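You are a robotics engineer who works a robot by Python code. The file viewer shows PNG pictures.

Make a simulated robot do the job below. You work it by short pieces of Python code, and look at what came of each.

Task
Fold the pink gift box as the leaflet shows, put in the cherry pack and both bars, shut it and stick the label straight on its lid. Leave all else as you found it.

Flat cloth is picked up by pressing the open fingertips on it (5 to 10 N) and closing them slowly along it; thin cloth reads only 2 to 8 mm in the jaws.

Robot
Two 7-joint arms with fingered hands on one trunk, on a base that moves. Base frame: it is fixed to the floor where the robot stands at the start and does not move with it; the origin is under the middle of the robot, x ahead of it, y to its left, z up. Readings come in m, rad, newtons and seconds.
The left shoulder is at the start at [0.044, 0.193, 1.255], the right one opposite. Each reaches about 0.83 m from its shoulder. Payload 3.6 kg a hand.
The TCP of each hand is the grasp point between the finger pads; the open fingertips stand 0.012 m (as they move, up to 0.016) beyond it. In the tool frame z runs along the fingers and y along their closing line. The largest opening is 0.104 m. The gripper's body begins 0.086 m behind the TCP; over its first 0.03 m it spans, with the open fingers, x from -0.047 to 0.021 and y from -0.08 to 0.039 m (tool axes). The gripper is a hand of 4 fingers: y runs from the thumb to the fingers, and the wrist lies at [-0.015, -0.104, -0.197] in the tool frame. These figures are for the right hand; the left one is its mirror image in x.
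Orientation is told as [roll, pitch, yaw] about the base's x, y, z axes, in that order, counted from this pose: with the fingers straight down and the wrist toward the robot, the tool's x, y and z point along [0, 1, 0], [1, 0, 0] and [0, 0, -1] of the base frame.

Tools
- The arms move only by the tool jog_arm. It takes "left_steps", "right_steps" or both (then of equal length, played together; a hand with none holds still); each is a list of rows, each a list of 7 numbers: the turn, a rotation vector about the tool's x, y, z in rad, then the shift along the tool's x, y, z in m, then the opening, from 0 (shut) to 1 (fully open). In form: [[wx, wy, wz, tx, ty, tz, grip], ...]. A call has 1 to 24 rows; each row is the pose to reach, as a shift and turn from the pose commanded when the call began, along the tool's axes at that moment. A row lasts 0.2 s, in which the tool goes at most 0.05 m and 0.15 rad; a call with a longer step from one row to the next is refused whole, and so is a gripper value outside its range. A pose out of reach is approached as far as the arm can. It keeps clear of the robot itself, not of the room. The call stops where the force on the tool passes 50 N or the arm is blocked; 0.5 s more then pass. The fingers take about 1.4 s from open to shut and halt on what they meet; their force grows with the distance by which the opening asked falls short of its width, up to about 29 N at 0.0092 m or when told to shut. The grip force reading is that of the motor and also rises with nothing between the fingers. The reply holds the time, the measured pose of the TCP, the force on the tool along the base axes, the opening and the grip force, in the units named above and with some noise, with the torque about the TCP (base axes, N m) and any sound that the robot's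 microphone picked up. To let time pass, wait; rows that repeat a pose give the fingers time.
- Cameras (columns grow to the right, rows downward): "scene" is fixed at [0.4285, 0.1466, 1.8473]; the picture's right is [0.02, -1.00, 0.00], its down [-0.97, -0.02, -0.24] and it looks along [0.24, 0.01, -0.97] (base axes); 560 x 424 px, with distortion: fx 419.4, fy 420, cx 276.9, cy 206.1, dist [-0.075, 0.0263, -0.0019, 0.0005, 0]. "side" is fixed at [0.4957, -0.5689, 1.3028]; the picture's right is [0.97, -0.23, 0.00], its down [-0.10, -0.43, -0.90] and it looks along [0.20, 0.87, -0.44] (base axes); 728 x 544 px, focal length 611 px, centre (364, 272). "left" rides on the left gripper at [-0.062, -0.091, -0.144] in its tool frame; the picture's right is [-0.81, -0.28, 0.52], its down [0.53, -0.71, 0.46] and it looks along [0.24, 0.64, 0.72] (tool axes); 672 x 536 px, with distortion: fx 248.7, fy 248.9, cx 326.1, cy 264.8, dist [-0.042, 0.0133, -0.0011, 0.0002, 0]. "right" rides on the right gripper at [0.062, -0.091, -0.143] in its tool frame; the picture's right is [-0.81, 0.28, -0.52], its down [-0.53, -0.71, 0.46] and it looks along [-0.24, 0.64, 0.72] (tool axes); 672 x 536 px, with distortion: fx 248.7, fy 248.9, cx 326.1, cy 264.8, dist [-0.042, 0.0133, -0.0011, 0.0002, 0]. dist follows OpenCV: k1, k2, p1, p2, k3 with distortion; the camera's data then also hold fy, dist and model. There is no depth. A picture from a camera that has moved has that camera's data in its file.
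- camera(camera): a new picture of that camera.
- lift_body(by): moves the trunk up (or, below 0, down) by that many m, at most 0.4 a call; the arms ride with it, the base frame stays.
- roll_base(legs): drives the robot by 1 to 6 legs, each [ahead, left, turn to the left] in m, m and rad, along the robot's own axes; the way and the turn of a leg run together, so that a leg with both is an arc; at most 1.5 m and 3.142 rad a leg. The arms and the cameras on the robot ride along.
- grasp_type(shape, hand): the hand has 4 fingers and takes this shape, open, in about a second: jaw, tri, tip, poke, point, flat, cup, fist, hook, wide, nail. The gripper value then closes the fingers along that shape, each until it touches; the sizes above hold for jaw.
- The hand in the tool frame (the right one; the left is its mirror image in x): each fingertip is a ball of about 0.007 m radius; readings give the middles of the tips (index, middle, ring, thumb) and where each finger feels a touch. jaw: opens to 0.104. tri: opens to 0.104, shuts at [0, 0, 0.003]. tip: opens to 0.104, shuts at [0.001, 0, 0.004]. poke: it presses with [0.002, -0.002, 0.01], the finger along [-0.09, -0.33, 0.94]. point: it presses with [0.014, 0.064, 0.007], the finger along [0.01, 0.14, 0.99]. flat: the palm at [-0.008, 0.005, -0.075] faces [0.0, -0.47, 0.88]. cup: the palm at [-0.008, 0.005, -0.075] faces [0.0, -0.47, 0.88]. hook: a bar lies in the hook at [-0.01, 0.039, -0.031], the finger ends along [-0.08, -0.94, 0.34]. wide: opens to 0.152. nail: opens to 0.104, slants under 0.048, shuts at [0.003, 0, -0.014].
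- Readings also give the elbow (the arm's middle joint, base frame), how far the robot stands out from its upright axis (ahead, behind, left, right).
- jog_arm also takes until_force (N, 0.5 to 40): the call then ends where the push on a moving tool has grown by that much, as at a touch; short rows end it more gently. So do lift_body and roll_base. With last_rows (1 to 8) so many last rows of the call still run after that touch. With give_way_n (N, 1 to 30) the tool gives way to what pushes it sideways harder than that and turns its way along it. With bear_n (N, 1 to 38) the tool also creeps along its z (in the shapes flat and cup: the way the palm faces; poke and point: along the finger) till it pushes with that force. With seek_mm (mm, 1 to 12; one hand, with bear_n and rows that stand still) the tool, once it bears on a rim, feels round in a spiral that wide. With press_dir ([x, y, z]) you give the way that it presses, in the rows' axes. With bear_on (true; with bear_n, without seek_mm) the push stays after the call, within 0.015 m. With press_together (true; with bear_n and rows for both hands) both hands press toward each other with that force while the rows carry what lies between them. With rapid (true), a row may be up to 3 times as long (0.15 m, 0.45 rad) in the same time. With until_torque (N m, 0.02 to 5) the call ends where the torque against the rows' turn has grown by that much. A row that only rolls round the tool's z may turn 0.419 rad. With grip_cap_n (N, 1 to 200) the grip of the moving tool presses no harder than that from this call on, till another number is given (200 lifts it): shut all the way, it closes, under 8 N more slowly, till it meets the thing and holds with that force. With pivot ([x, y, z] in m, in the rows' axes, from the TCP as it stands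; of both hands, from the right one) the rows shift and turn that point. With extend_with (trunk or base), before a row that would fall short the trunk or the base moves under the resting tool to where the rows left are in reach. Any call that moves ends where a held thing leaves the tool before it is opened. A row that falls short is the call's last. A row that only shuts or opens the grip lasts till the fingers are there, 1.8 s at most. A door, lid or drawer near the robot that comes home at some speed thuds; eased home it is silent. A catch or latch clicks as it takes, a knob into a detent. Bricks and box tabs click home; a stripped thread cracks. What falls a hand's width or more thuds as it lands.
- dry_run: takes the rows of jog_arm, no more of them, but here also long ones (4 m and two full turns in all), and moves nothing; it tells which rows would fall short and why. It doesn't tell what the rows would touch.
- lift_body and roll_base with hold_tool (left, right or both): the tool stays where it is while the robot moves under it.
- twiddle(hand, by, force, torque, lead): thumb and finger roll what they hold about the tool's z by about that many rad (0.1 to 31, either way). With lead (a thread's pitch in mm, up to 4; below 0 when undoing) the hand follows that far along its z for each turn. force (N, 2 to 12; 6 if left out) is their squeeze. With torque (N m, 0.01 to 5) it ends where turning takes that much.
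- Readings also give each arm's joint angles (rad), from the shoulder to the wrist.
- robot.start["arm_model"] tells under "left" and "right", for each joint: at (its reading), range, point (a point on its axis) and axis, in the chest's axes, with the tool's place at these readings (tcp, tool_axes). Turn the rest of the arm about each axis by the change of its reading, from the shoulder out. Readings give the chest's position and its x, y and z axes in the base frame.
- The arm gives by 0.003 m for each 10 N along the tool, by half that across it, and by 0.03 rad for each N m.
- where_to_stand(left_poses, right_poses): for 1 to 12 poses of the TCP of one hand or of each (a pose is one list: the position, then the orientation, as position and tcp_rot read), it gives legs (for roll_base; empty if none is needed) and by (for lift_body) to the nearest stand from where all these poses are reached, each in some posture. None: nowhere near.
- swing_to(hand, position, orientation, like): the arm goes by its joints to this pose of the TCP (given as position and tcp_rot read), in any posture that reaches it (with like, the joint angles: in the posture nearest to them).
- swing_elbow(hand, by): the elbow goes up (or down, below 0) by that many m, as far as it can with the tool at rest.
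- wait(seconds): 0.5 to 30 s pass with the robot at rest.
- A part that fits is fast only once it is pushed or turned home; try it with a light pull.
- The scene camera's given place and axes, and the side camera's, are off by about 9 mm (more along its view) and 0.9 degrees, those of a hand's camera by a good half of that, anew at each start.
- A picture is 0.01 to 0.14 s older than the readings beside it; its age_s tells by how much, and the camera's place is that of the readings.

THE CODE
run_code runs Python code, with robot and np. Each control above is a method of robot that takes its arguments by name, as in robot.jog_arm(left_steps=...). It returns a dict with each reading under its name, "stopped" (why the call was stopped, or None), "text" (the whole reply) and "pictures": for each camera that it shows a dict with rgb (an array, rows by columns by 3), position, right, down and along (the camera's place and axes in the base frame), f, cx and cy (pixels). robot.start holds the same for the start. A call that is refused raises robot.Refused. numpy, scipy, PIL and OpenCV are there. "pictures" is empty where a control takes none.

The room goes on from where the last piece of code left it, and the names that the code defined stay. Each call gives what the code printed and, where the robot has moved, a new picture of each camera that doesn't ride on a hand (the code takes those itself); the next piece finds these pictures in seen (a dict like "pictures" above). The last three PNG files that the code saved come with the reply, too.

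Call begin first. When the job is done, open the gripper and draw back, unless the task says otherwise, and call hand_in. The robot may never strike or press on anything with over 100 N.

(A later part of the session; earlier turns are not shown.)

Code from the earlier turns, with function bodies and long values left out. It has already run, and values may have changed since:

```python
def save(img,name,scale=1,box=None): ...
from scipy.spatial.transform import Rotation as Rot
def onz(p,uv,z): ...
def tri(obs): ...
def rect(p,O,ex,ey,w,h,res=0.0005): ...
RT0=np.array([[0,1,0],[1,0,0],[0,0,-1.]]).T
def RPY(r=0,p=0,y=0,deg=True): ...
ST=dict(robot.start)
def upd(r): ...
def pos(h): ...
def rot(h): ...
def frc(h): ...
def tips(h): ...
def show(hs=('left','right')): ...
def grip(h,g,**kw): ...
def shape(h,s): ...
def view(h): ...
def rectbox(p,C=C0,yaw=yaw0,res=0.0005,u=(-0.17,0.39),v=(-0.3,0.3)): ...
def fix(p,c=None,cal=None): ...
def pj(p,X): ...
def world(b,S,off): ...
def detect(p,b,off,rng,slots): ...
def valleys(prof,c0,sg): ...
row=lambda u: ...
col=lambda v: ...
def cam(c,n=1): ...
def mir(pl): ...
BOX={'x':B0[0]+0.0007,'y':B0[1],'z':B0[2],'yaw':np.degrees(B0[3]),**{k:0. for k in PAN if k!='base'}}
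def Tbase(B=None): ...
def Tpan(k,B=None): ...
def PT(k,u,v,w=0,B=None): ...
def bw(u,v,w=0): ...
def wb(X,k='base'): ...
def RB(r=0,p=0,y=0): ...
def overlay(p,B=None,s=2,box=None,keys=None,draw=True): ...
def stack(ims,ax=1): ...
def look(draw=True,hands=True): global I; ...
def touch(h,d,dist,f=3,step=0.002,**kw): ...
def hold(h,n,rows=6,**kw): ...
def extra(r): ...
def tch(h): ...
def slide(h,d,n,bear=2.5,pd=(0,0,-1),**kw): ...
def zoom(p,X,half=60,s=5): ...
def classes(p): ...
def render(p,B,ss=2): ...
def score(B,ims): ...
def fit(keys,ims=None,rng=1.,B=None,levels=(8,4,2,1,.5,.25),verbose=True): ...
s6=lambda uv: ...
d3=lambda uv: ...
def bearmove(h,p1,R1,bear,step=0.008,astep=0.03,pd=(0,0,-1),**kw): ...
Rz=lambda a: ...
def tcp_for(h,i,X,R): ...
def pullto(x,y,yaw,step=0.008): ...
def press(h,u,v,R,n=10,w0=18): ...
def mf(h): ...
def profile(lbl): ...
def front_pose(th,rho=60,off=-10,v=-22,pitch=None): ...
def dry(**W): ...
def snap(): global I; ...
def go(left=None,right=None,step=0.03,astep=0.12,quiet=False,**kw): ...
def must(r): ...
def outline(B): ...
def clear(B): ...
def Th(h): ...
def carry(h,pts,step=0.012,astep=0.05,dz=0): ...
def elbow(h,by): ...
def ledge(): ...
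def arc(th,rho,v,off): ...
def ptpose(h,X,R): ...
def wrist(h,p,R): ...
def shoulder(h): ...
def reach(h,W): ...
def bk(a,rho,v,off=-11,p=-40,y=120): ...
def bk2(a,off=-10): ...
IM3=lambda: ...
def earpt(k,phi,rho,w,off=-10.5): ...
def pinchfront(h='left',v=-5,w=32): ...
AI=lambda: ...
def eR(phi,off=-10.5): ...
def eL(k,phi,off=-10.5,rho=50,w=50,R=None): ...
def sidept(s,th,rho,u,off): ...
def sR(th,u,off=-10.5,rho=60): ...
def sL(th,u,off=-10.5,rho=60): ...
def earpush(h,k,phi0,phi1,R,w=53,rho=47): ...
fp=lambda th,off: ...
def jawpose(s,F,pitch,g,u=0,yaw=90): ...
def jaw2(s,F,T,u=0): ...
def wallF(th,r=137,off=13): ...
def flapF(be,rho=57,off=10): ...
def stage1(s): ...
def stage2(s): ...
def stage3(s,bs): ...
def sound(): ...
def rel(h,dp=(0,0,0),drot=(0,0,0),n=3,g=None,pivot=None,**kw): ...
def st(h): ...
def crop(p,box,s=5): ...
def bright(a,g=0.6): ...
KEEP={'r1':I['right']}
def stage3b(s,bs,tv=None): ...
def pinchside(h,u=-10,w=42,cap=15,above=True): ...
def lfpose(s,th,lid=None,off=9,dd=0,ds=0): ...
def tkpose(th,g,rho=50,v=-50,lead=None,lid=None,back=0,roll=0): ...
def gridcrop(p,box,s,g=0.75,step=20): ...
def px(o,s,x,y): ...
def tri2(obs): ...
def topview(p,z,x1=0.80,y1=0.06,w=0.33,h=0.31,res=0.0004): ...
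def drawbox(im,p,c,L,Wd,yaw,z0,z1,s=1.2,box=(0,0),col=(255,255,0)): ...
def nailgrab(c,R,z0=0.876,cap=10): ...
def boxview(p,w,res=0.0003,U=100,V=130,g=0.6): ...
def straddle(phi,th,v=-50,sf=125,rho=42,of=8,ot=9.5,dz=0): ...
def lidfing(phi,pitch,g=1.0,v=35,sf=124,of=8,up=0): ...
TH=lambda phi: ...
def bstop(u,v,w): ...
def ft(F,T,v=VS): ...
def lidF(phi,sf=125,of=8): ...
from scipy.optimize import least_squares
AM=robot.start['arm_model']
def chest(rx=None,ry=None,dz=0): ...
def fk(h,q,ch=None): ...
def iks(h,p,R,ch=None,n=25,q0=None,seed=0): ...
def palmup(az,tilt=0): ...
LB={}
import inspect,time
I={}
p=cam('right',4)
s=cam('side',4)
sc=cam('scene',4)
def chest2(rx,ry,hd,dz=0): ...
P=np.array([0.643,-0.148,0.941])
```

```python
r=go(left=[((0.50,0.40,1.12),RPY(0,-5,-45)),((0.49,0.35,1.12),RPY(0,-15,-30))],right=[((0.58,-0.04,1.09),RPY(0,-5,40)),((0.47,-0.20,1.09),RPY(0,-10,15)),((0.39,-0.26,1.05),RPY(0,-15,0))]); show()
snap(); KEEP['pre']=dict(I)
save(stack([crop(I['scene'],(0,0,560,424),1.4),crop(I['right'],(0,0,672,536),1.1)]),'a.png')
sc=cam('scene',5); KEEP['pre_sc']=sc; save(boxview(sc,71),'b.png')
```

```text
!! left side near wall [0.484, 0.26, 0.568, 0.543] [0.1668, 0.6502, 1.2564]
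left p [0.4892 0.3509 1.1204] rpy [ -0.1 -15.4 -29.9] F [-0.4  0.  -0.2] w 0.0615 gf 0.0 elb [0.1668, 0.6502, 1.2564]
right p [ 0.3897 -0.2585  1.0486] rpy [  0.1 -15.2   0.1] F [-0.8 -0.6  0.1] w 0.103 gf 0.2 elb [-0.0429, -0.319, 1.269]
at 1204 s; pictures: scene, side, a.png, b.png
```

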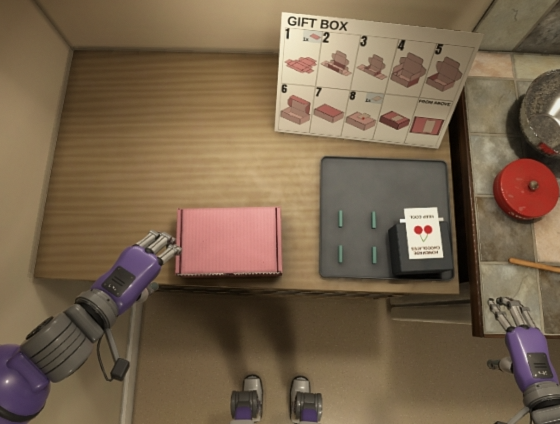

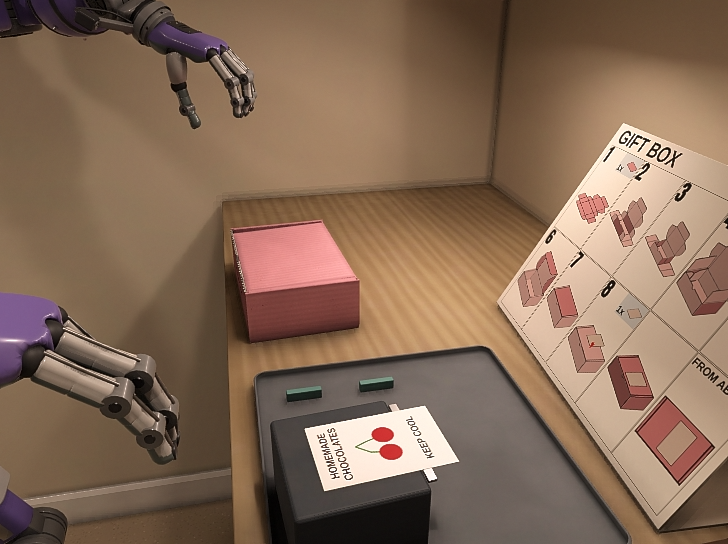

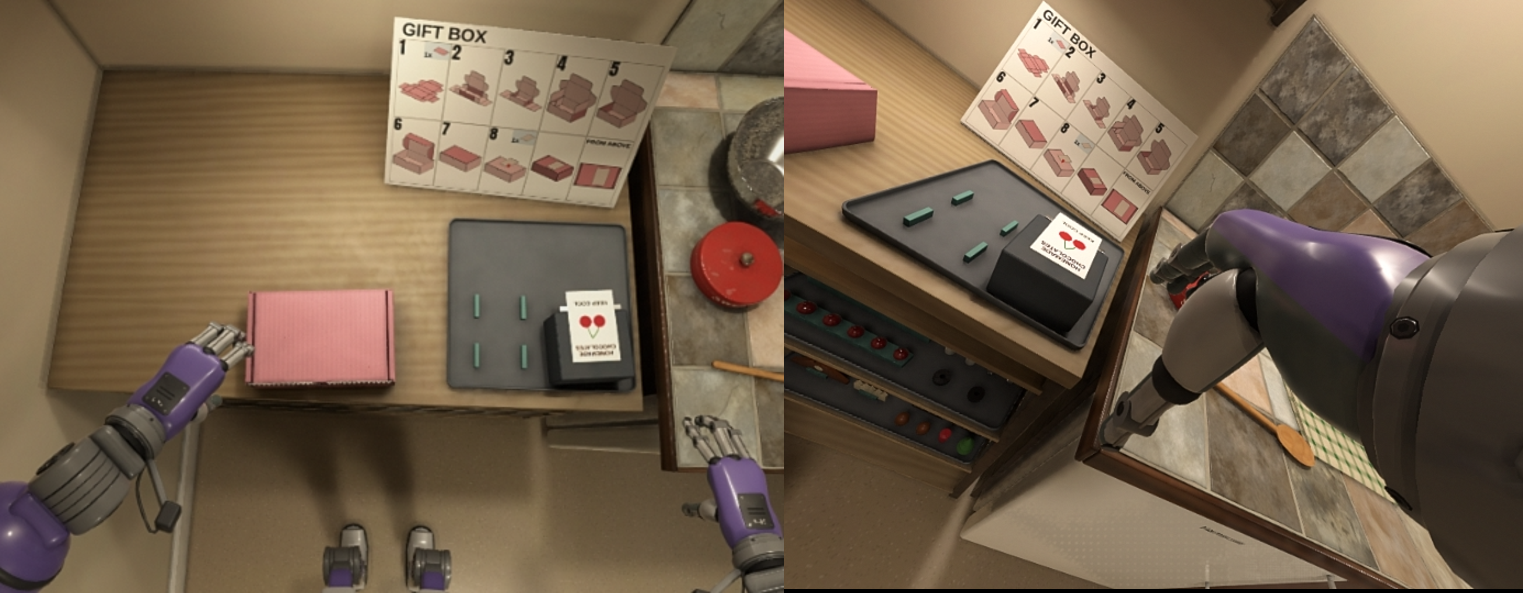

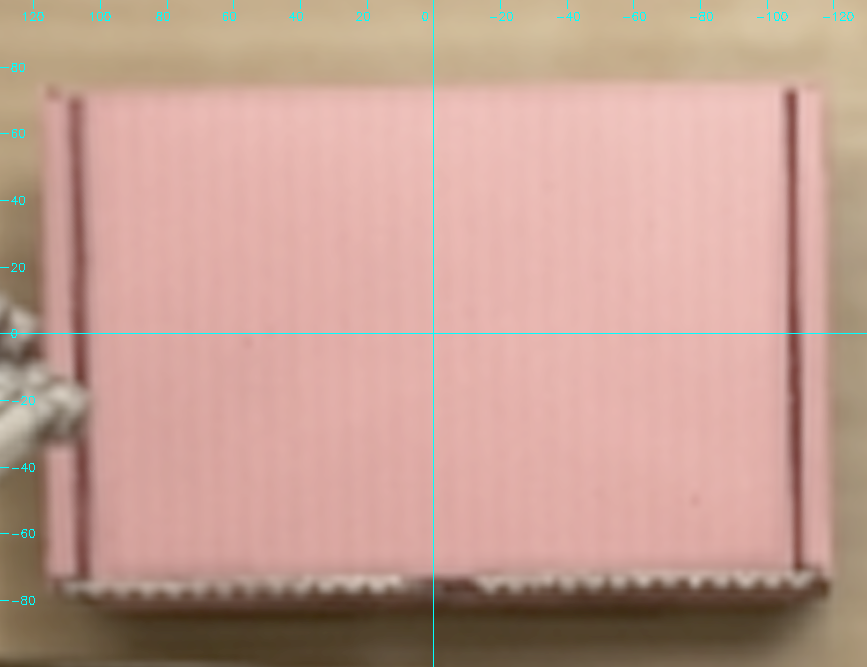

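```python
c=bw(-2.0,-1.3,0); BOX['x'],BOX['y']=float(c[0]),float(c[1]); BOX['yaw']=2.7; print(BOX['x'],BOX['y'])
r=upd(robot.roll_base(legs=[[0.105,-0.10,0],[0,0,-0.436]])); print(r['stopped'],extra(r),ST['robot x, y, heading'],ST['stands out']); show()
r=shape('left','tip'); print(ST['left_fingertips'], ST['left_grip_width'])
print([k for k in ST if 'joint' in k], ST.get('left_joints'))
```

```text
0.5707936056327156 0.26243525787063715
None [] [0.1709, 0.0411, -0.429] [0.483, 0.26, 0.568, 0.543]
left p [0.6422 0.0543 1.1209] rpy [ -0.1 -15.3 -54.9] F [0.7 0.8 0. ] w 0.0615 gf 0.0 elb [0.4709, 0.462, 1.2578]
right p [ 0.2925 -0.4579  1.0479] rpy [  0.1 -15.1 -24.9] F [ 0.9 -0.1 -0.5] w 0.103 gf 0.1 elb [-0.1216, -0.331, 1.2737]
[[-0.001, 0.0576, 0.0026], [0.0089, -0.0036, -0.0418], [0.0247, -0.0077, -0.0507], [0.0007, -0.0592, 0.0024]] 0.0933
['left_joint angles', 'right_joint angles', "right joints allow a turn about the tool's z of", "left joints allow a turn about the tool's z of"] None
at 1208 s; pictures: scene, side
```

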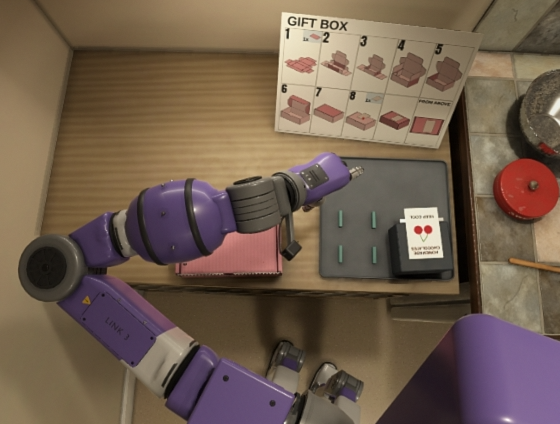

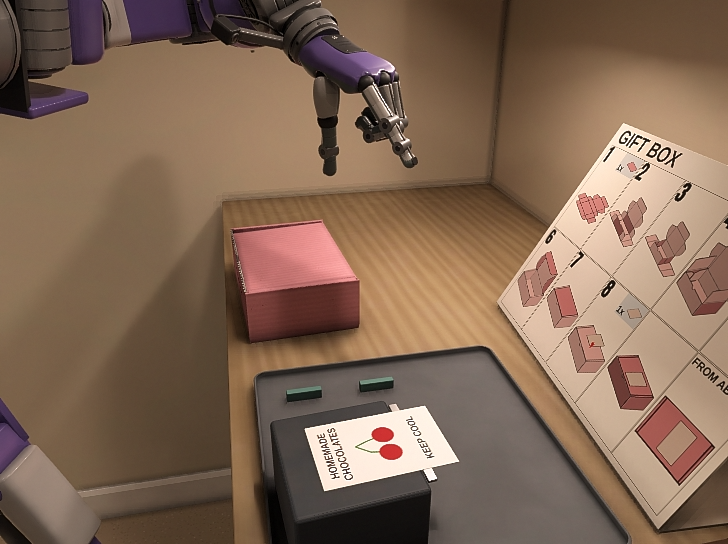

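```python
q0=np.array(ST['left_joint angles']); print(q0, ST['chest position'])
Ppre=np.array([0.655,-0.11,1.07]); Rpre=palmup(-130)
U=iks('left',Ppre,Rpre,n=15)
for m,q in U: print(round(m,2),q.round(2))
def pathchk(h,q0,q1,n=8):
    for s in np.linspace(0,1,n+1):
        p,R,J=fk(h,q0+(q1-q0)*s); camp=p+R@np.array([-0.062 if h=='left' else .062,-0.091,-0.144])
        print(round(s,2),'tcp',p.round(3),'z',R[:,2].round(2),'y',R[:,1].round(2),'wr',J[5].round(2),'elb',J[3].round(2),'cam',camp.round(2))
for m,q in U[:2]: pathchk('left',q0,q)
print(ST['left_tcp_rot'] if 'left_tcp_rot' in ST else [k for k in ST])
```

```text
[ 1.763  1.499 -1.314  2.396  1.246 -0.824  0.522] [0.1972, 0.034, 1.2613]
0.74 [ 1.67  0.77 -1.46  1.36 -0.8   1.27 -1.45]
0.61 [ 1.47  0.73 -1.12  1.36  2.13 -1.4   1.8 ]
0.06 [ 2.25 -0.27  2.51  1.36 -1.72 -1.71  0.48]
0.01 [ 2.27 -0.25  2.55  1.36  1.38  1.68 -2.65]
0.0 tcp [0.643 0.054 1.121] z [ 0.15 -0.22 -0.96] y [ 0.55 -0.79  0.26] wr [0.57 0.19 1.28] elb [0.47 0.46 1.26] cam [0.52 0.12 1.24]
0.12 tcp [0.713 0.018 1.161] z [ 0.5  -0.31 -0.81] y [ 0.23 -0.85  0.47] wr [0.6  0.17 1.28] elb [0.49 0.44 1.25] cam [0.57 0.11 1.21]
0.25 tcp [ 0.758 -0.015  1.204] z [ 0.76 -0.41 -0.51] y [-0.15 -0.87  0.47] wr [0.63 0.16 1.27] elb [0.52 0.42 1.24] cam [0.62 0.11 1.19]
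0.38 tcp [ 0.776 -0.048  1.239] z [ 0.84 -0.52 -0.15] y [-0.47 -0.84  0.26] wr [0.66 0.14 1.25] elb [0.53 0.4  1.24] cam [0.68 0.09 1.18]
0.5 tcp [ 0.77  -0.082  1.255] z [ 0.73 -0.66  0.19] y [-0.65 -0.75 -0.09] wr [0.69 0.13 1.24] elb [0.55 0.38 1.23] cam [0.74 0.08 1.17]
0.62 tcp [ 0.744 -0.112  1.244] z [ 0.45 -0.8   0.4 ] y [-0.66 -0.6  -0.46] wr [0.72 0.11 1.23] elb [0.57 0.36 1.22] cam [0.78 0.05 1.18]
0.75 tcp [ 0.71  -0.132  1.205] z [ 0.06 -0.9   0.42] y [-0.5  -0.39 -0.77] wr [0.74 0.09 1.21] elb [0.58 0.33 1.22] cam [0.8  0.02 1.18]
0.88 tcp [ 0.677 -0.133  1.142] z [-0.33 -0.91  0.26] y [-0.26 -0.18 -0.95] wr [0.76 0.07 1.19] elb [0.59 0.31 1.21] cam [ 0.8  -0.01  1.18]
1.0 tcp [ 0.655 -0.11   1.07 ] z [-0.64 -0.77 -0.  ] y [-0.  0. -1.] wr [0.77 0.05 1.17] elb [0.59 0.28 1.2 ] cam [ 0.8  -0.04  1.16]
0.0 tcp [0.643 0.054 1.121] z [ 0.15 -0.22 -0.96] y [ 0.55 -0.79  0.26] wr [0.57 0.19 1.28] elb [0.47 0.46 1.26] cam [0.52 0.12 1.24]
0.12 tcp [0.654 0.041 1.108] z [-0.06 -0.26 -0.96] y [ 0.72 -0.68  0.14] wr [0.6  0.17 1.28] elb [0.5  0.44 1.25] cam [0.55 0.1  1.25]
0.25 tcp [0.662 0.025 1.097] z [-0.26 -0.32 -0.91] y [ 0.83 -0.56 -0.03] wr [0.63 0.16 1.27] elb [0.52 0.42 1.24] cam [0.59 0.08 1.26]
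0.38 tcp [0.666 0.005 1.089] z [-0.43 -0.4  -0.81] y [ 0.87 -0.44 -0.24] wr [0.66 0.14 1.27] elb [0.54 0.4  1.23] cam [0.63 0.05 1.26]
0.5 tcp [ 0.667 -0.016  1.082] z [-0.56 -0.49 -0.67] y [ 0.83 -0.32 -0.46] wr [0.69 0.13 1.25] elb [0.55 0.38 1.22] cam [0.67 0.03 1.26]
0.62 tcp [ 0.666 -0.039  1.078] z [-0.65 -0.57 -0.5 ] y [ 0.71 -0.21 -0.67] wr [0.72 0.11 1.24] elb [0.57 0.35 1.21] cam [0.71 0.01 1.24]
0.75 tcp [ 0.664 -0.063  1.074] z [-0.69 -0.65 -0.33] y [ 0.52 -0.13 -0.84] wr [0.74 0.09 1.22] elb [0.58 0.33 1.19] cam [ 0.75 -0.01  1.22]
0.88 tcp [ 0.66  -0.087  1.072] z [-0.68 -0.71 -0.16] y [ 0.28 -0.05 -0.96] wr [0.76 0.07 1.2 ] elb [0.58 0.3  1.18] cam [ 0.78 -0.02  1.2 ]
1.0 tcp [ 0.655 -0.11   1.07 ] z [-0.64 -0.77 -0.  ] y [-0.  0. -1.] wr [0.77 0.05 1.17] elb [0.59 0.27 1.16] cam [ 0.8  -0.04  1.16]
[-0.002, -0.267, -0.958]
at 1208 s; pictures: none, as the robot has not moved
```

```python
def track(h,q,poses,chs):
    out=[]
    rg=np.array(AM[h]['range'])
    for (p,R),ch in zip(poses,chs):
        qp=q.copy(); mid=rg.mean(1); half=(rg[:,1]-rg[:,0])/2
        def f(x):
            P_,R_,_=fk(h,x,ch); return np.r_[(P_-p)*10,Rot.from_matrix(R_@R.T).as_rotvec(),0.01*(x-qp),0.006*((x-mid)/half)**3]
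        s=least_squares(f,np.clip(q,rg[:,0]+.005,rg[:,1]-.005),bounds=(rg[:,0],rg[:,1]),max_nfev=100); q=s.x
        out.append((q.copy(),float(np.abs(s.fun[:6]).max()),float(np.min(np.minimum(q-rg[:,0],rg[:,1]-q)))))
    return out
Ry=lambda d:Rot.from_euler('y',d,degrees=True).as_matrix()
Rpl=Rz(2.7)@Ry(20)@Rz(180-3.5)@palmup(-130); Ppl=bw(-36,-40,108); print(Ppl)
ch0=chest()
for nm,qs in (('A',U[0][1]),('B',U[1][1])):
    azs=np.linspace(-130,-10,7)
    T=track('left',qs,[(np.array([0.655,-0.11,1.07])+(np.array([0.66,0.10,1.07])-np.array([0.655,-0.11,1.07]))*i/6,palmup(a)) for i,a in enumerate(azs)],[ch0]*7)
    for a,t in zip(azs,T): print(nm,a,t[0].round(2),round(t[1],3),round(t[2],2))
for (rx,ry,hd) in [(0.17,0.04,-25),(0.1,0.0,0),(0.1,0.0,20),(0.14,0.0,25),(0.1,0.08,15),(0.12,0.08,30),(0.06,0.1,0)]:
    ch=chest2(rx,ry,hd); V=iks('left',Ppl,Rpl,ch,n=10)
    print(rx,ry,hd,[(round(m,2),np.round(q,2).tolist(),np.round(fk('left',q,ch)[2][3],2).tolist()) for m,q in V[:3]])
```

```text
[0.5367 0.2208 0.9719]
A -130.0 [ 1.67  0.77 -1.46  1.36 -0.8   1.27 -1.44] 0.0 0.74
A -110.0 [ 1.64  1.06 -1.48  1.75 -0.91  0.89 -1.13] 0.0 0.76
A -90.0 [ 1.63  1.28 -1.54  2.07 -1.24  0.57 -0.64] 0.0 0.45
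A -70.0 [ 1.49  1.42 -1.44  2.32 -2.04  0.5   0.28] 0.001 0.19
A -50.0 [ 1.35  1.45 -1.36  2.51 -2.64  0.76  1.02] 0.008 0.0
A -30.0 [ 1.16  1.49 -1.13  2.51 -2.54  0.85  1.13] 0.163 0.0
A -10.0 [ 1.32  0.95 -1.32  2.51 -2.84  2.01  1.64] 0.189 0.0
B -130.0 [ 1.47  0.73 -1.12  1.36  2.12 -1.4   1.8 ] 0.0 0.61
B -110.0 [ 1.35  1.01 -1.09  1.75  2.05 -1.03  2.12] 0.0 0.76
B -90.0 [ 1.28  1.25 -1.13  2.07  1.8  -0.69  2.56] 0.0 0.45
B -70.0 [ 0.39  0.83 -0.03  2.32  1.14 -1.17  3.  ] 0.001 0.0
B -50.0 [ 0.32  0.29  0.2   2.51  0.69 -1.6   3.  ] 0.007 0.0
B -30.0 [ 0.42  0.1   0.32  2.51  0.55 -1.82  3.  ] 0.164 0.0
B -10.0 [ 0.39 -0.4  -0.03  2.51 -0.69 -1.61  3.  ] 0.168 0.0
0.17 0.04 -25 [(0.06, [0.13, -0.28, -0.1, 2.46, 2.0, 1.94, 0.59], [0.23, 0.13, 0.96]), (0.06, [-1.01, 2.51, 0.65, 2.46, 1.25, -1.64, -0.11], [0.6, 0.24, 1.29]), (0.06, [1.89, 0.82, -2.21, 2.46, -1.98, 1.9, 2.93], [0.59, 0.29, 1.23])]
0.1 0.0 0 [(0.3, [1.99, 0.45, -2.17, 2.01, 1.12, -1.7, -0.75], [0.44, 0.31, 1.26]), (0.3, [1.98, 0.45, -2.16, 2.01, -2.03, 1.71, 2.39], [0.44, 0.31, 1.26]), (0.13, [0.48, -0.26, -0.27, 2.01, 2.16, 1.88, 0.55], [0.22, 0.11, 0.96])]
0.1 0.0 20 [(0.36, [1.95, 0.06, -2.09, 1.73, -2.04, 1.64, 2.17], [0.37, 0.3, 1.25]), (0.34, [1.92, 0.07, -2.06, 1.73, 1.08, -1.67, -0.99], [0.37, 0.3, 1.25]), (0.09, [0.61, -0.31, -0.59, 1.73, 2.29, 1.88, 0.66], [0.21, 0.13, 0.98])]
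0.14 0.0 25 [(0.34, [1.95, -0.0, -2.09, 1.83, -2.04, 1.67, 2.23], [0.39, 0.3, 1.26]), (0.08, [0.51, -0.32, -0.69, 1.83, 2.25, 1.88, 0.62], [0.22, 0.12, 0.97]), (0.02, [0.6, -0.22, -0.78, 1.83, -0.75, -1.99, -2.42], [0.23, 0.16, 0.97])]
0.1 0.08 15 [(0.31, [1.93, -0.08, -2.07, 1.65, -1.93, 1.7, 2.27], [0.41, 0.31, 1.25]), (0.29, [1.92, -0.07, -2.05, 1.65, 1.2, -1.71, -0.88], [0.41, 0.31, 1.25]), (0.02, [0.61, -0.39, -0.68, 1.65, 2.23, 1.96, 0.81], [0.23, 0.18, 0.99])]
0.12 0.08 30 [(0.1, [1.84, -0.3, -1.98, 1.53, -2.06, 1.75, 2.12], [0.37, 0.31, 1.22]), (0.0, [0.7, -0.4, -0.99, 1.53, -0.69, -2.01, -2.21], [0.23, 0.21, 1.0]), (0.0, [0.7, -0.4, -0.99, 1.53, 2.45, 2.01, 0.93], [0.23, 0.21, 1.0])]
0.06 0.1 0 [(0.33, [1.97, 0.12, -2.12, 1.66, -1.87, 1.68, 2.33], [0.42, 0.31, 1.26]), (0.32, [1.96, 0.13, -2.1, 1.66, 1.26, -1.69, -0.82], [0.42, 0.31, 1.26]), (0.04, [0.67, -0.34, -0.43, 1.66, 2.18, 1.96, 0.81], [0.23, 0.18, 0.99])]
at 1208 s; pictures: none, as the robot has not moved
```

```python
import warnings; warnings.filterwarnings('ignore')
def swing(h,p,R,q):
    e=Rot.from_matrix(R@RT0.T).as_euler('xyz')
    assert np.abs(RPY(*e,deg=False)-R).max()<1e-3
    r=upd(robot.swing_to(hand=h,position=[float(x) for x in p],orientation=[float(x) for x in e],like=[float(x) for x in q])); print(r['stopped'],extra(r),ST[h+'_joint angles']); return r
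grip('left',0.35)
qA=U[0][1]; qm=q0+(qA-q0)*0.6; pm,Rm,_=fk('left',qm)
swing('left',pm,Rm,qm); show()
swing('left',Ppre,Rpre,qA); show(); print(rot('left').round(3)); print(ST['left_fingertips'])
snap(); save(stack([crop(I['left'],(0,0,672,536),1.1),crop(I['right'],(0,0,672,536),1.1)]),'a.png')
```

```text
None [] [1.689, 1.059, -1.386, 1.772, 0.017, 0.428, -0.665]
left p [ 0.7498 -0.1062  1.2486] rpy [ 114.1   22.8 -136.4] F [ 0.5 -0.4  0.1] w 0.0364 gf 0.1 elb [0.5617, 0.3617, 1.223]
right p [ 0.2922 -0.458   1.0479] rpy [  0.1 -15.1 -24.9] F [ 0.6 -0.2  0.5] w 0.103 gf 0.1 elb [-0.1216, -0.331, 1.2737]
None [] [1.665, 0.77, -1.45, 1.347, -0.803, 1.278, -1.449]
left p [ 0.6549 -0.1104  1.0696] rpy [ 175.    89.8 -135. ] F [-0.5 -1.4  0.3] w 0.0364 gf 0.1 elb [0.5948, 0.2754, 1.2017]
right p [ 0.2922 -0.4581  1.0479] rpy [  0.1 -15.1 -24.9] F [ 0.3 -0.1 -0.1] w 0.103 gf 0.1 elb [-0.1216, -0.331, 1.2737]
[[-0.765 -0.002 -0.644]
 [ 0.644 -0.002 -0.765]
 [ 0.    -1.     0.003]]
[[0.0003, 0.0252, 0.0041], [0.0092, -0.0045, -0.0472], [0.0248, -0.0071, -0.055], [-0.0004, -0.0261, 0.0033]]
at 1215 s; pictures: scene, side, a.png
```

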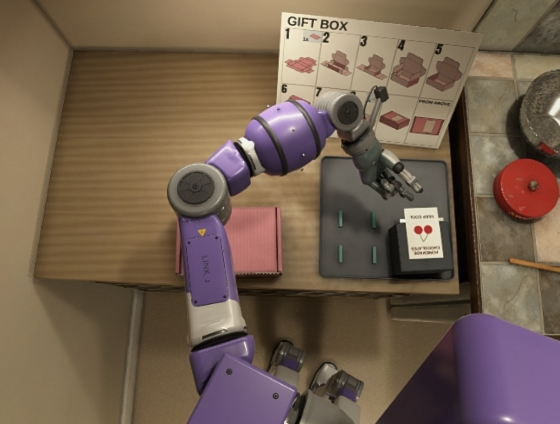

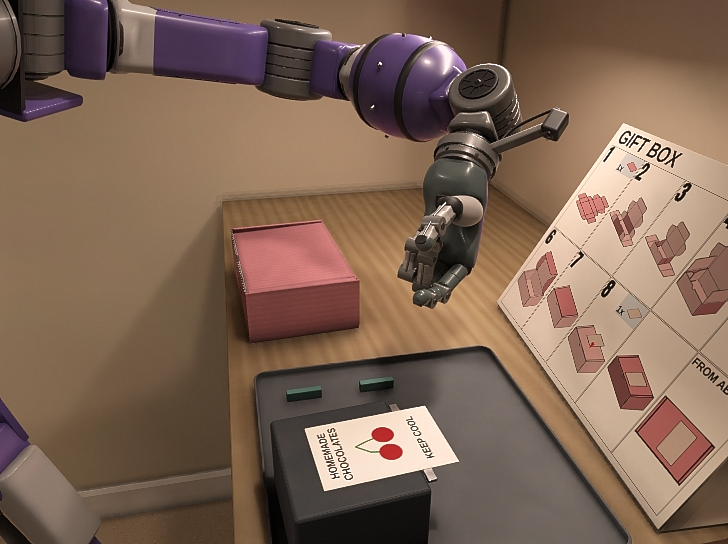

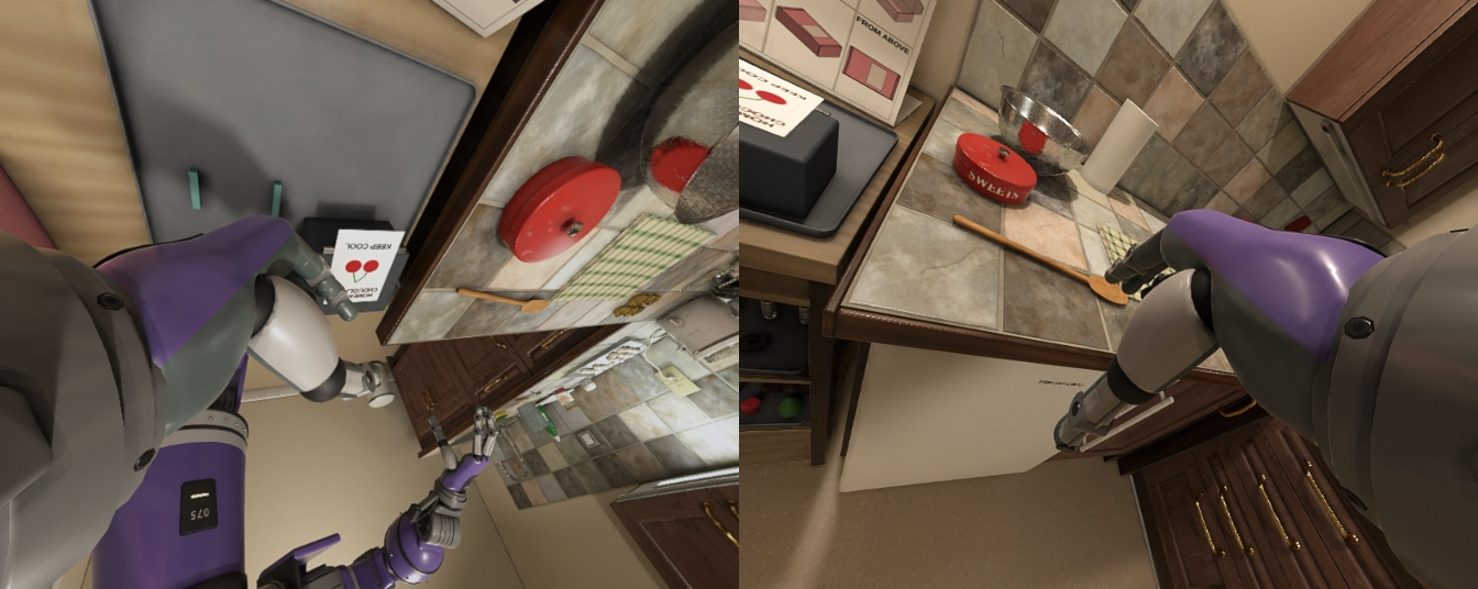

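```python
Rg=palmup(-138); zt=Rg[:,2]
Pg=np.array([0.6445,-0.149,0.9415])
r=go(left=[(Pg-zt*0.045+[0,0,0.06],Rg),(Pg-zt*0.045+[0,0,0.0],Rg)],step=0.015); show(); print(ST['left_joint angles'])
grip('left',0.0,grip_cap_n=8); print(ST['left_fingertips'],ST['left_grip_width'],ST['left_grip_force'])
I={c:cam(c,3) for c in ['scene','side','left']}
save(topview(I['scene'],0.941,x1=0.80,y1=0.0,w=0.26,h=0.31,res=0.0004),'a.png')
save(stack([crop(I['side'],(300,260,560,500),3.2),crop(I['left'],(180,130,480,400),2.8)]),'b.png')
```

```text
left p [ 0.6778 -0.1173  0.9421] rpy [ 84.   89.7 126. ] F [ 0.7 -0.2 -1.8] w 0.0364 gf 0.1 elb [0.5881, 0.1754, 1.1419]
right p [ 0.2923 -0.4582  1.0478] rpy [  0.1 -15.1 -24.9] F [ 0.3  0.2 -0.7] w 0.103 gf 0.2 elb [-0.1216, -0.331, 1.2737]
[1.501, 0.415, -1.456, 0.656, -0.846, 1.501, -1.913]
[[-0.0018, 0.0042, 0.0047], [0.0089, -0.0041, -0.0477], [0.0248, -0.0071, -0.055], [-0.0007, -0.0075, 0.0034]] 0.0 8.0
at 1220 s; pictures: scene, side, a.png, b.png
```

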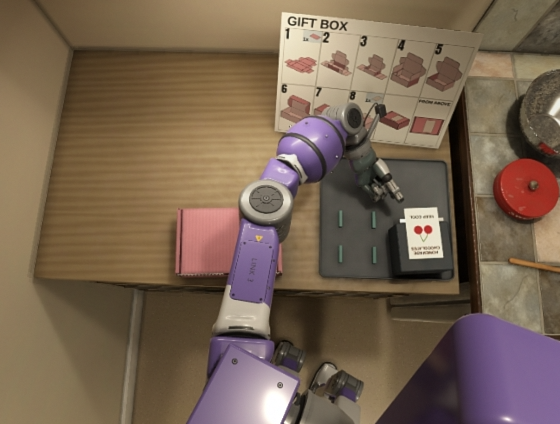

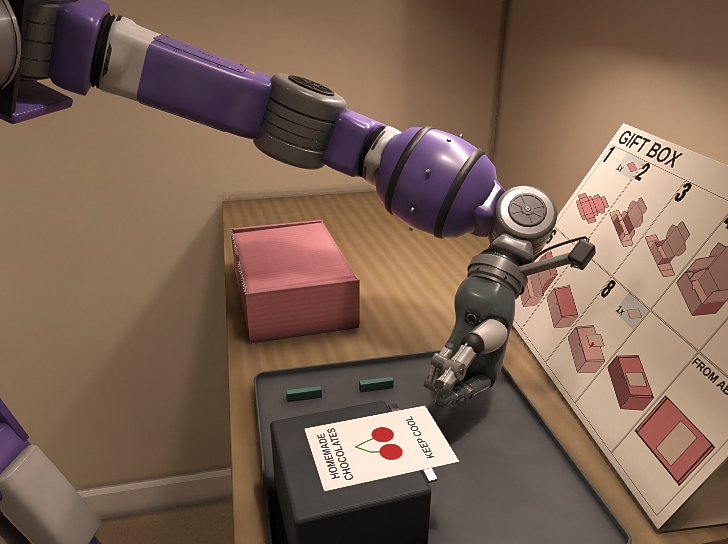

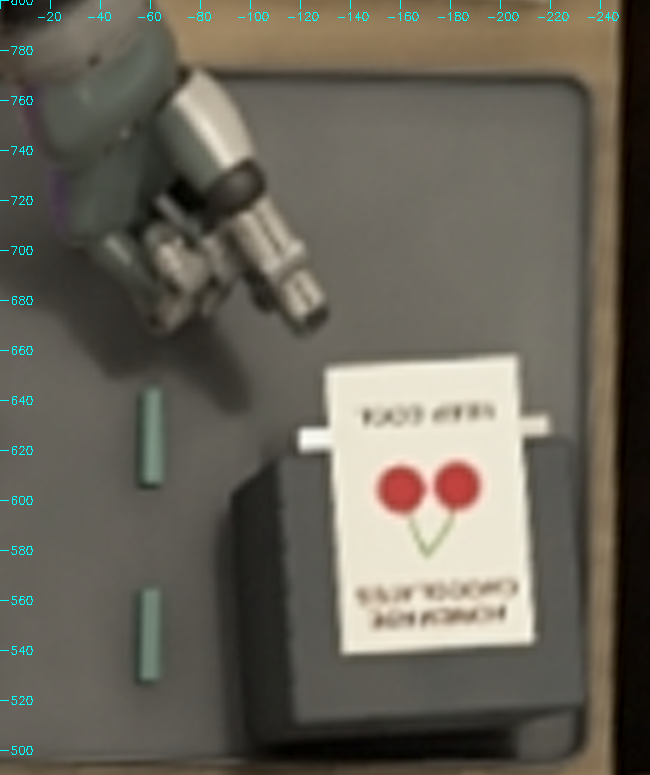

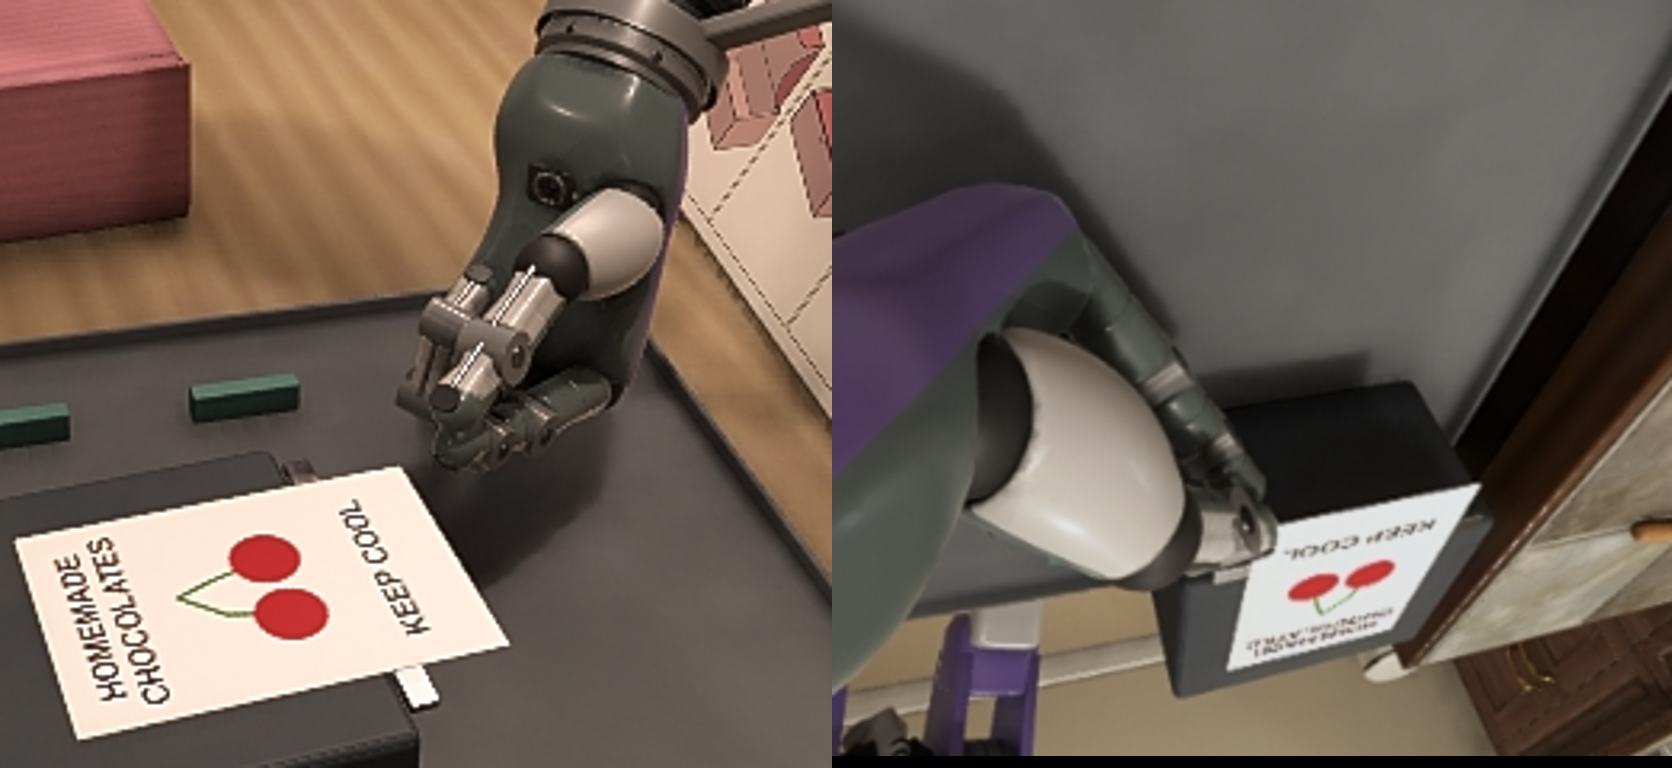

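```python
grip('left',0.27)
Pg=np.array([0.6462,-0.151,0.9402])
r=go(left=[(Pg-zt*0.03,Rg),(Pg,Rg)],step=0.006,until_force=4); show(); print(ST['left_fingertips'],tch('left'))
I={c:cam(c,3) for c in ['scene','side','left']}
save(topview(I['scene'],0.941,x1=0.80,y1=0.0,w=0.26,h=0.31,res=0.0004),'a.png')
save(stack([crop(I['side'],(300,300,520,500),3.8),crop(I['left'],(220,170,460,400),3.3)]),'b.png')
```

```text
left p [ 0.647  -0.1516  0.9407] rpy [-139.3   89.9  -97.3] F [-1.1 -0.4 -0.1] w 0.0295 gf 0.1 elb [0.5837, 0.1817, 1.1349]
right p [ 0.2922 -0.4581  1.0478] rpy [  0.1 -15.1 -24.9] F [ 0.6 -0.2  0.1] w 0.103 gf 0.2 elb [-0.1216, -0.331, 1.2737]
[[0.0002, 0.0219, 0.0036], [0.0096, -0.0039, -0.0473], [0.0248, -0.0071, -0.055], [-0.0002, -0.0222, 0.0034]] []
at 1223 s; pictures: scene, side, a.png, b.png
```

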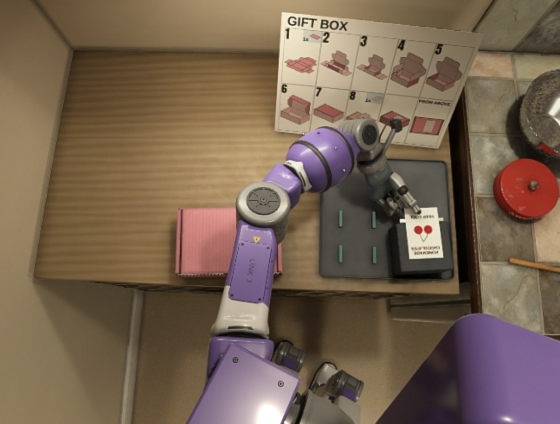

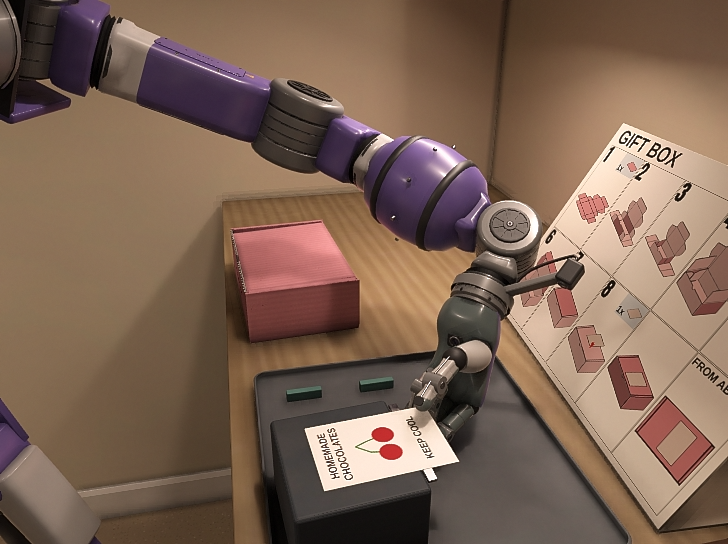

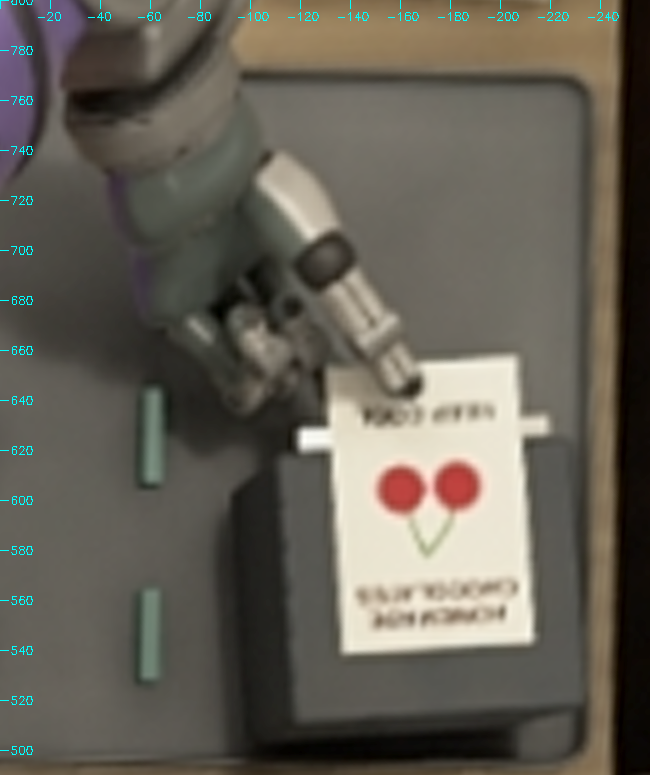

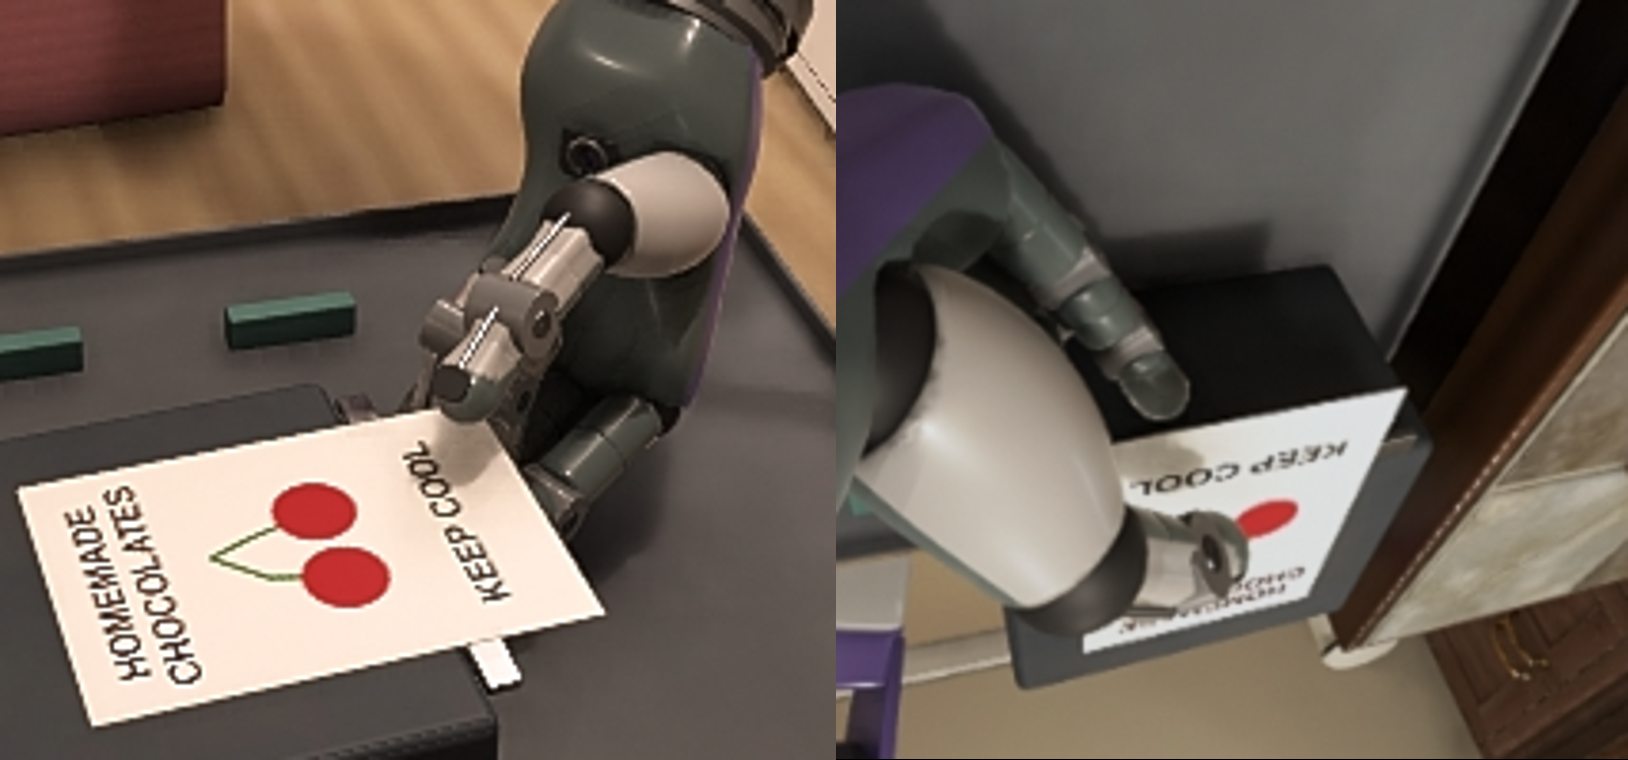

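```python
r=go(left=[(np.array([0.645,-0.152,0.9402]),Rg)],step=0.003)
ims=[]
for g in (0.12,0.06,0.0):
    grip('left',g,grip_cap_n=7); F=mf('left'); print(g,F,ST['left_grip_width'],ST['left_grip_force'],ST['left_fingertips'][0],ST['left_fingertips'][3],tch('left'),pos('left'))
    ims.append(crop(cam('side'),(290,360,490,500),2.8))
I={c:cam(c,3) for c in ['scene','side','left']}; KEEP['pinch']=dict(I); KEEP['pinchpose']=(pos('left'),rot('left'))
save(stack(ims),'a.png')
save(stack([crop(I['side'],(300,300,520,500),3.8),crop(I['left'],(220,170,460,400),3.3)]),'b.png')
```

```text
0.12 [0.34 0.07 0.05] 0.0136 0.0 [-0.0012, 0.013, 0.0035] [0.0, -0.0135, 0.0024] [] [ 0.6447 -0.1529  0.9389]
0.06 [ 0.   -0.17  0.04] 0.0062 0.1 [-0.0005, 0.0101, 0.0042] [-0.0001, -0.0106, 0.0027] [] [ 0.6447 -0.1529  0.9388]
0.0 [0.28 0.26 0.72] 0.0 6.7 [-0.0027, 0.0045, 0.004] [0.0005, -0.0064, 0.003] ['left_touch: [[-0.0023, 0.0007, 0.0039], -, -, [-0.0011, -0.0008, 0.0027]]'] [ 0.6448 -0.1528  0.939 ]
at 1229 s; pictures: scene, side, a.png, b.png
```

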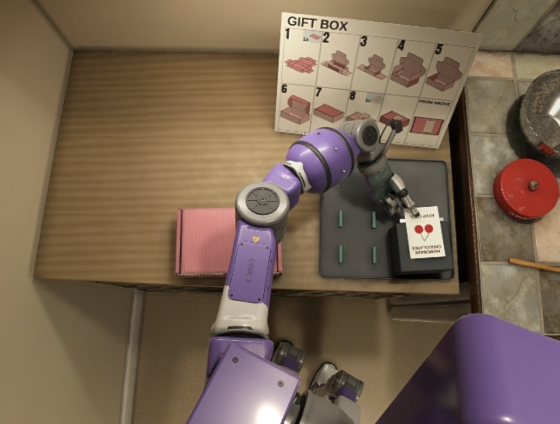

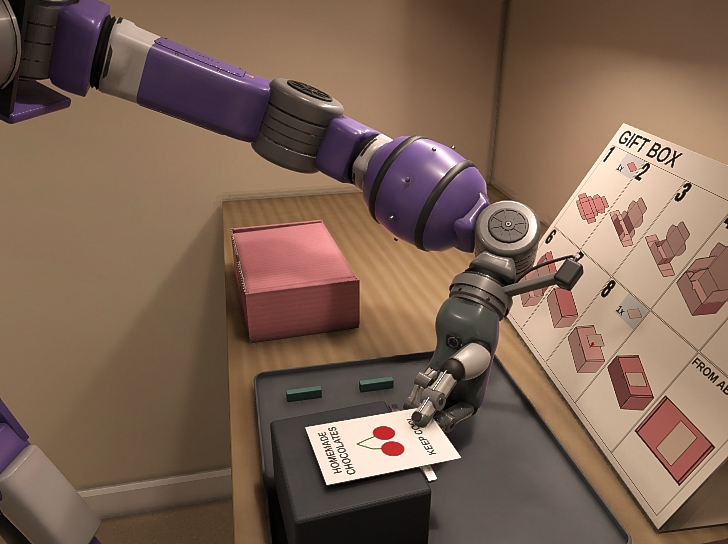

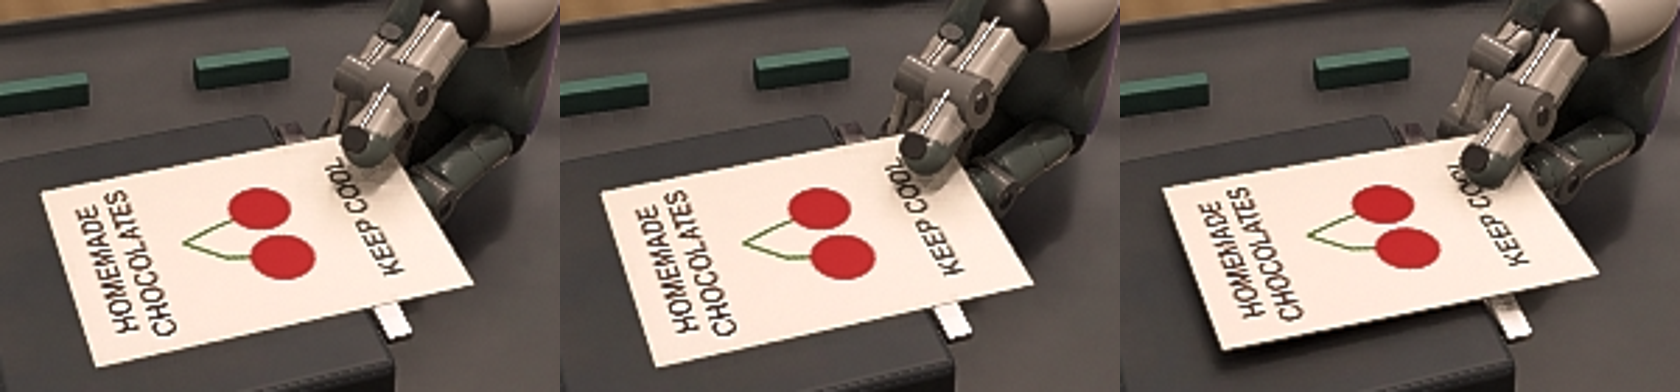

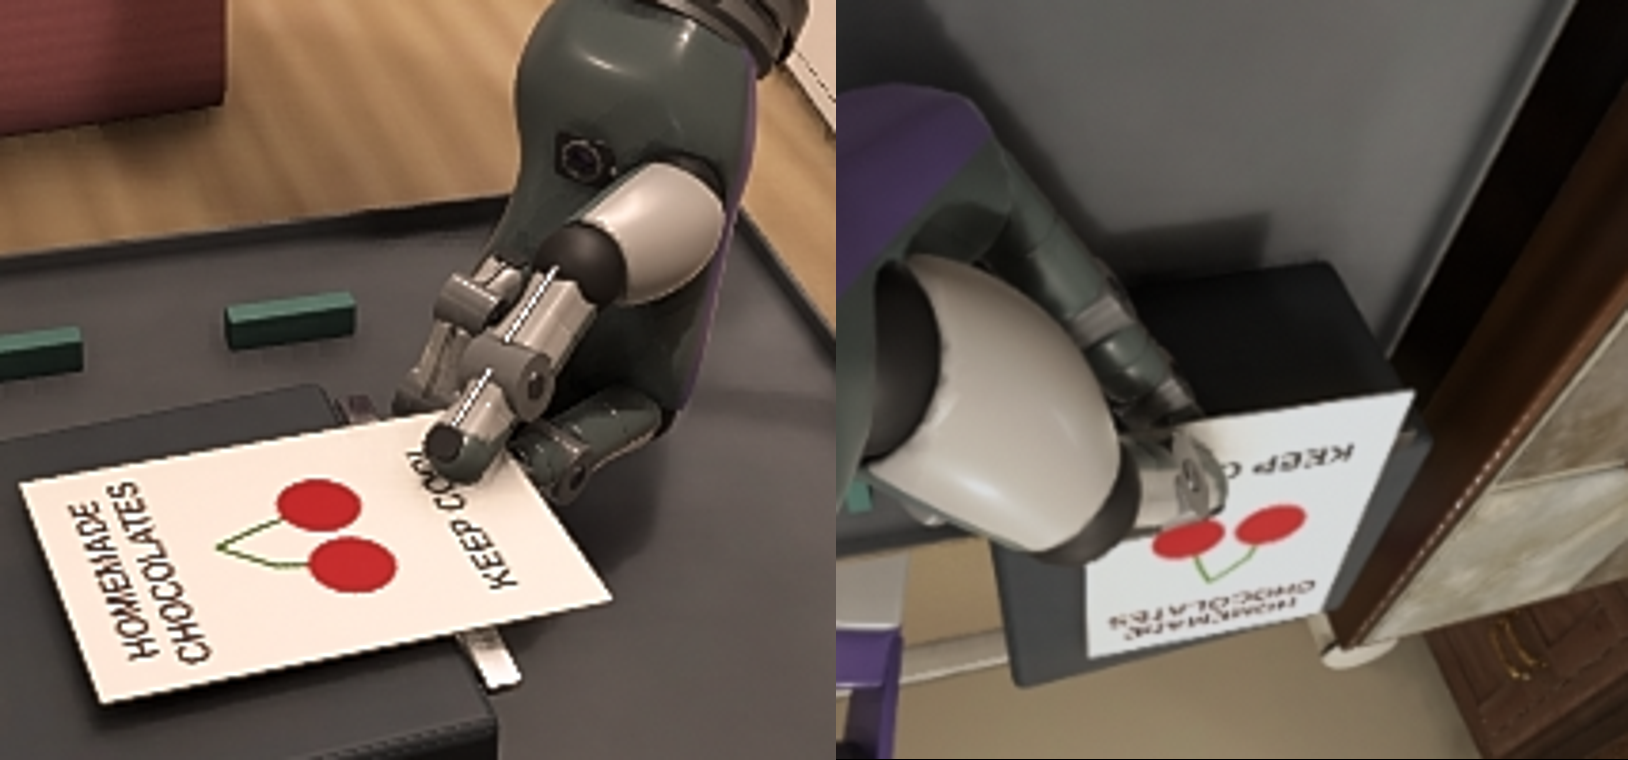

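```python
r=rel('left',(0.002,0,0.012),n=4); print(frc('left'),tch('left'))
r=rel('left',(0.0,0,0.04),n=6); print(frc('left'),tch('left'),ST['left_grip_force']); show()
I={c:cam(c,3) for c in ['scene','side','left']}; KEEP['lift']=dict(I); KEEP['liftpose']=(pos('left'),rot('left'))
save(stack([gridcrop(I['side'],(280,300,500,470),4.2),gridcrop(I['scene'],(385,185,485,275),8)]),'a.png')
save(gridcrop(I['left'],(270,250,420,390),6),'b.png')
```

```text
[-0.1 -0.8 -0.6] ['left_touch: [[-0.0018, 0.0, 0.0039], -, -, [-0.001, -0.0001, 0.0028]]']
[ 0.3 -0.2 -0.4] ['left_touch: [[-0.0017, 0.0002, 0.004], -, -, [-0.0009, 0.0, 0.0031]]'] 7.0
left p [ 0.647  -0.1521  0.9909] rpy [-131.6   89.7  -89.5] F [ 0.3 -0.2 -0.4] w 0.0 gf 7.0 elb [0.5941, 0.2002, 1.1561]
right p [ 0.2922 -0.4581  1.0478] rpy [  0.1 -15.1 -24.9] F [0.8 0.  0.4] w 0.103 gf 0.2 elb [-0.1216, -0.331, 1.2737]
at 1232 s; pictures: scene, side, a.png, b.png
```

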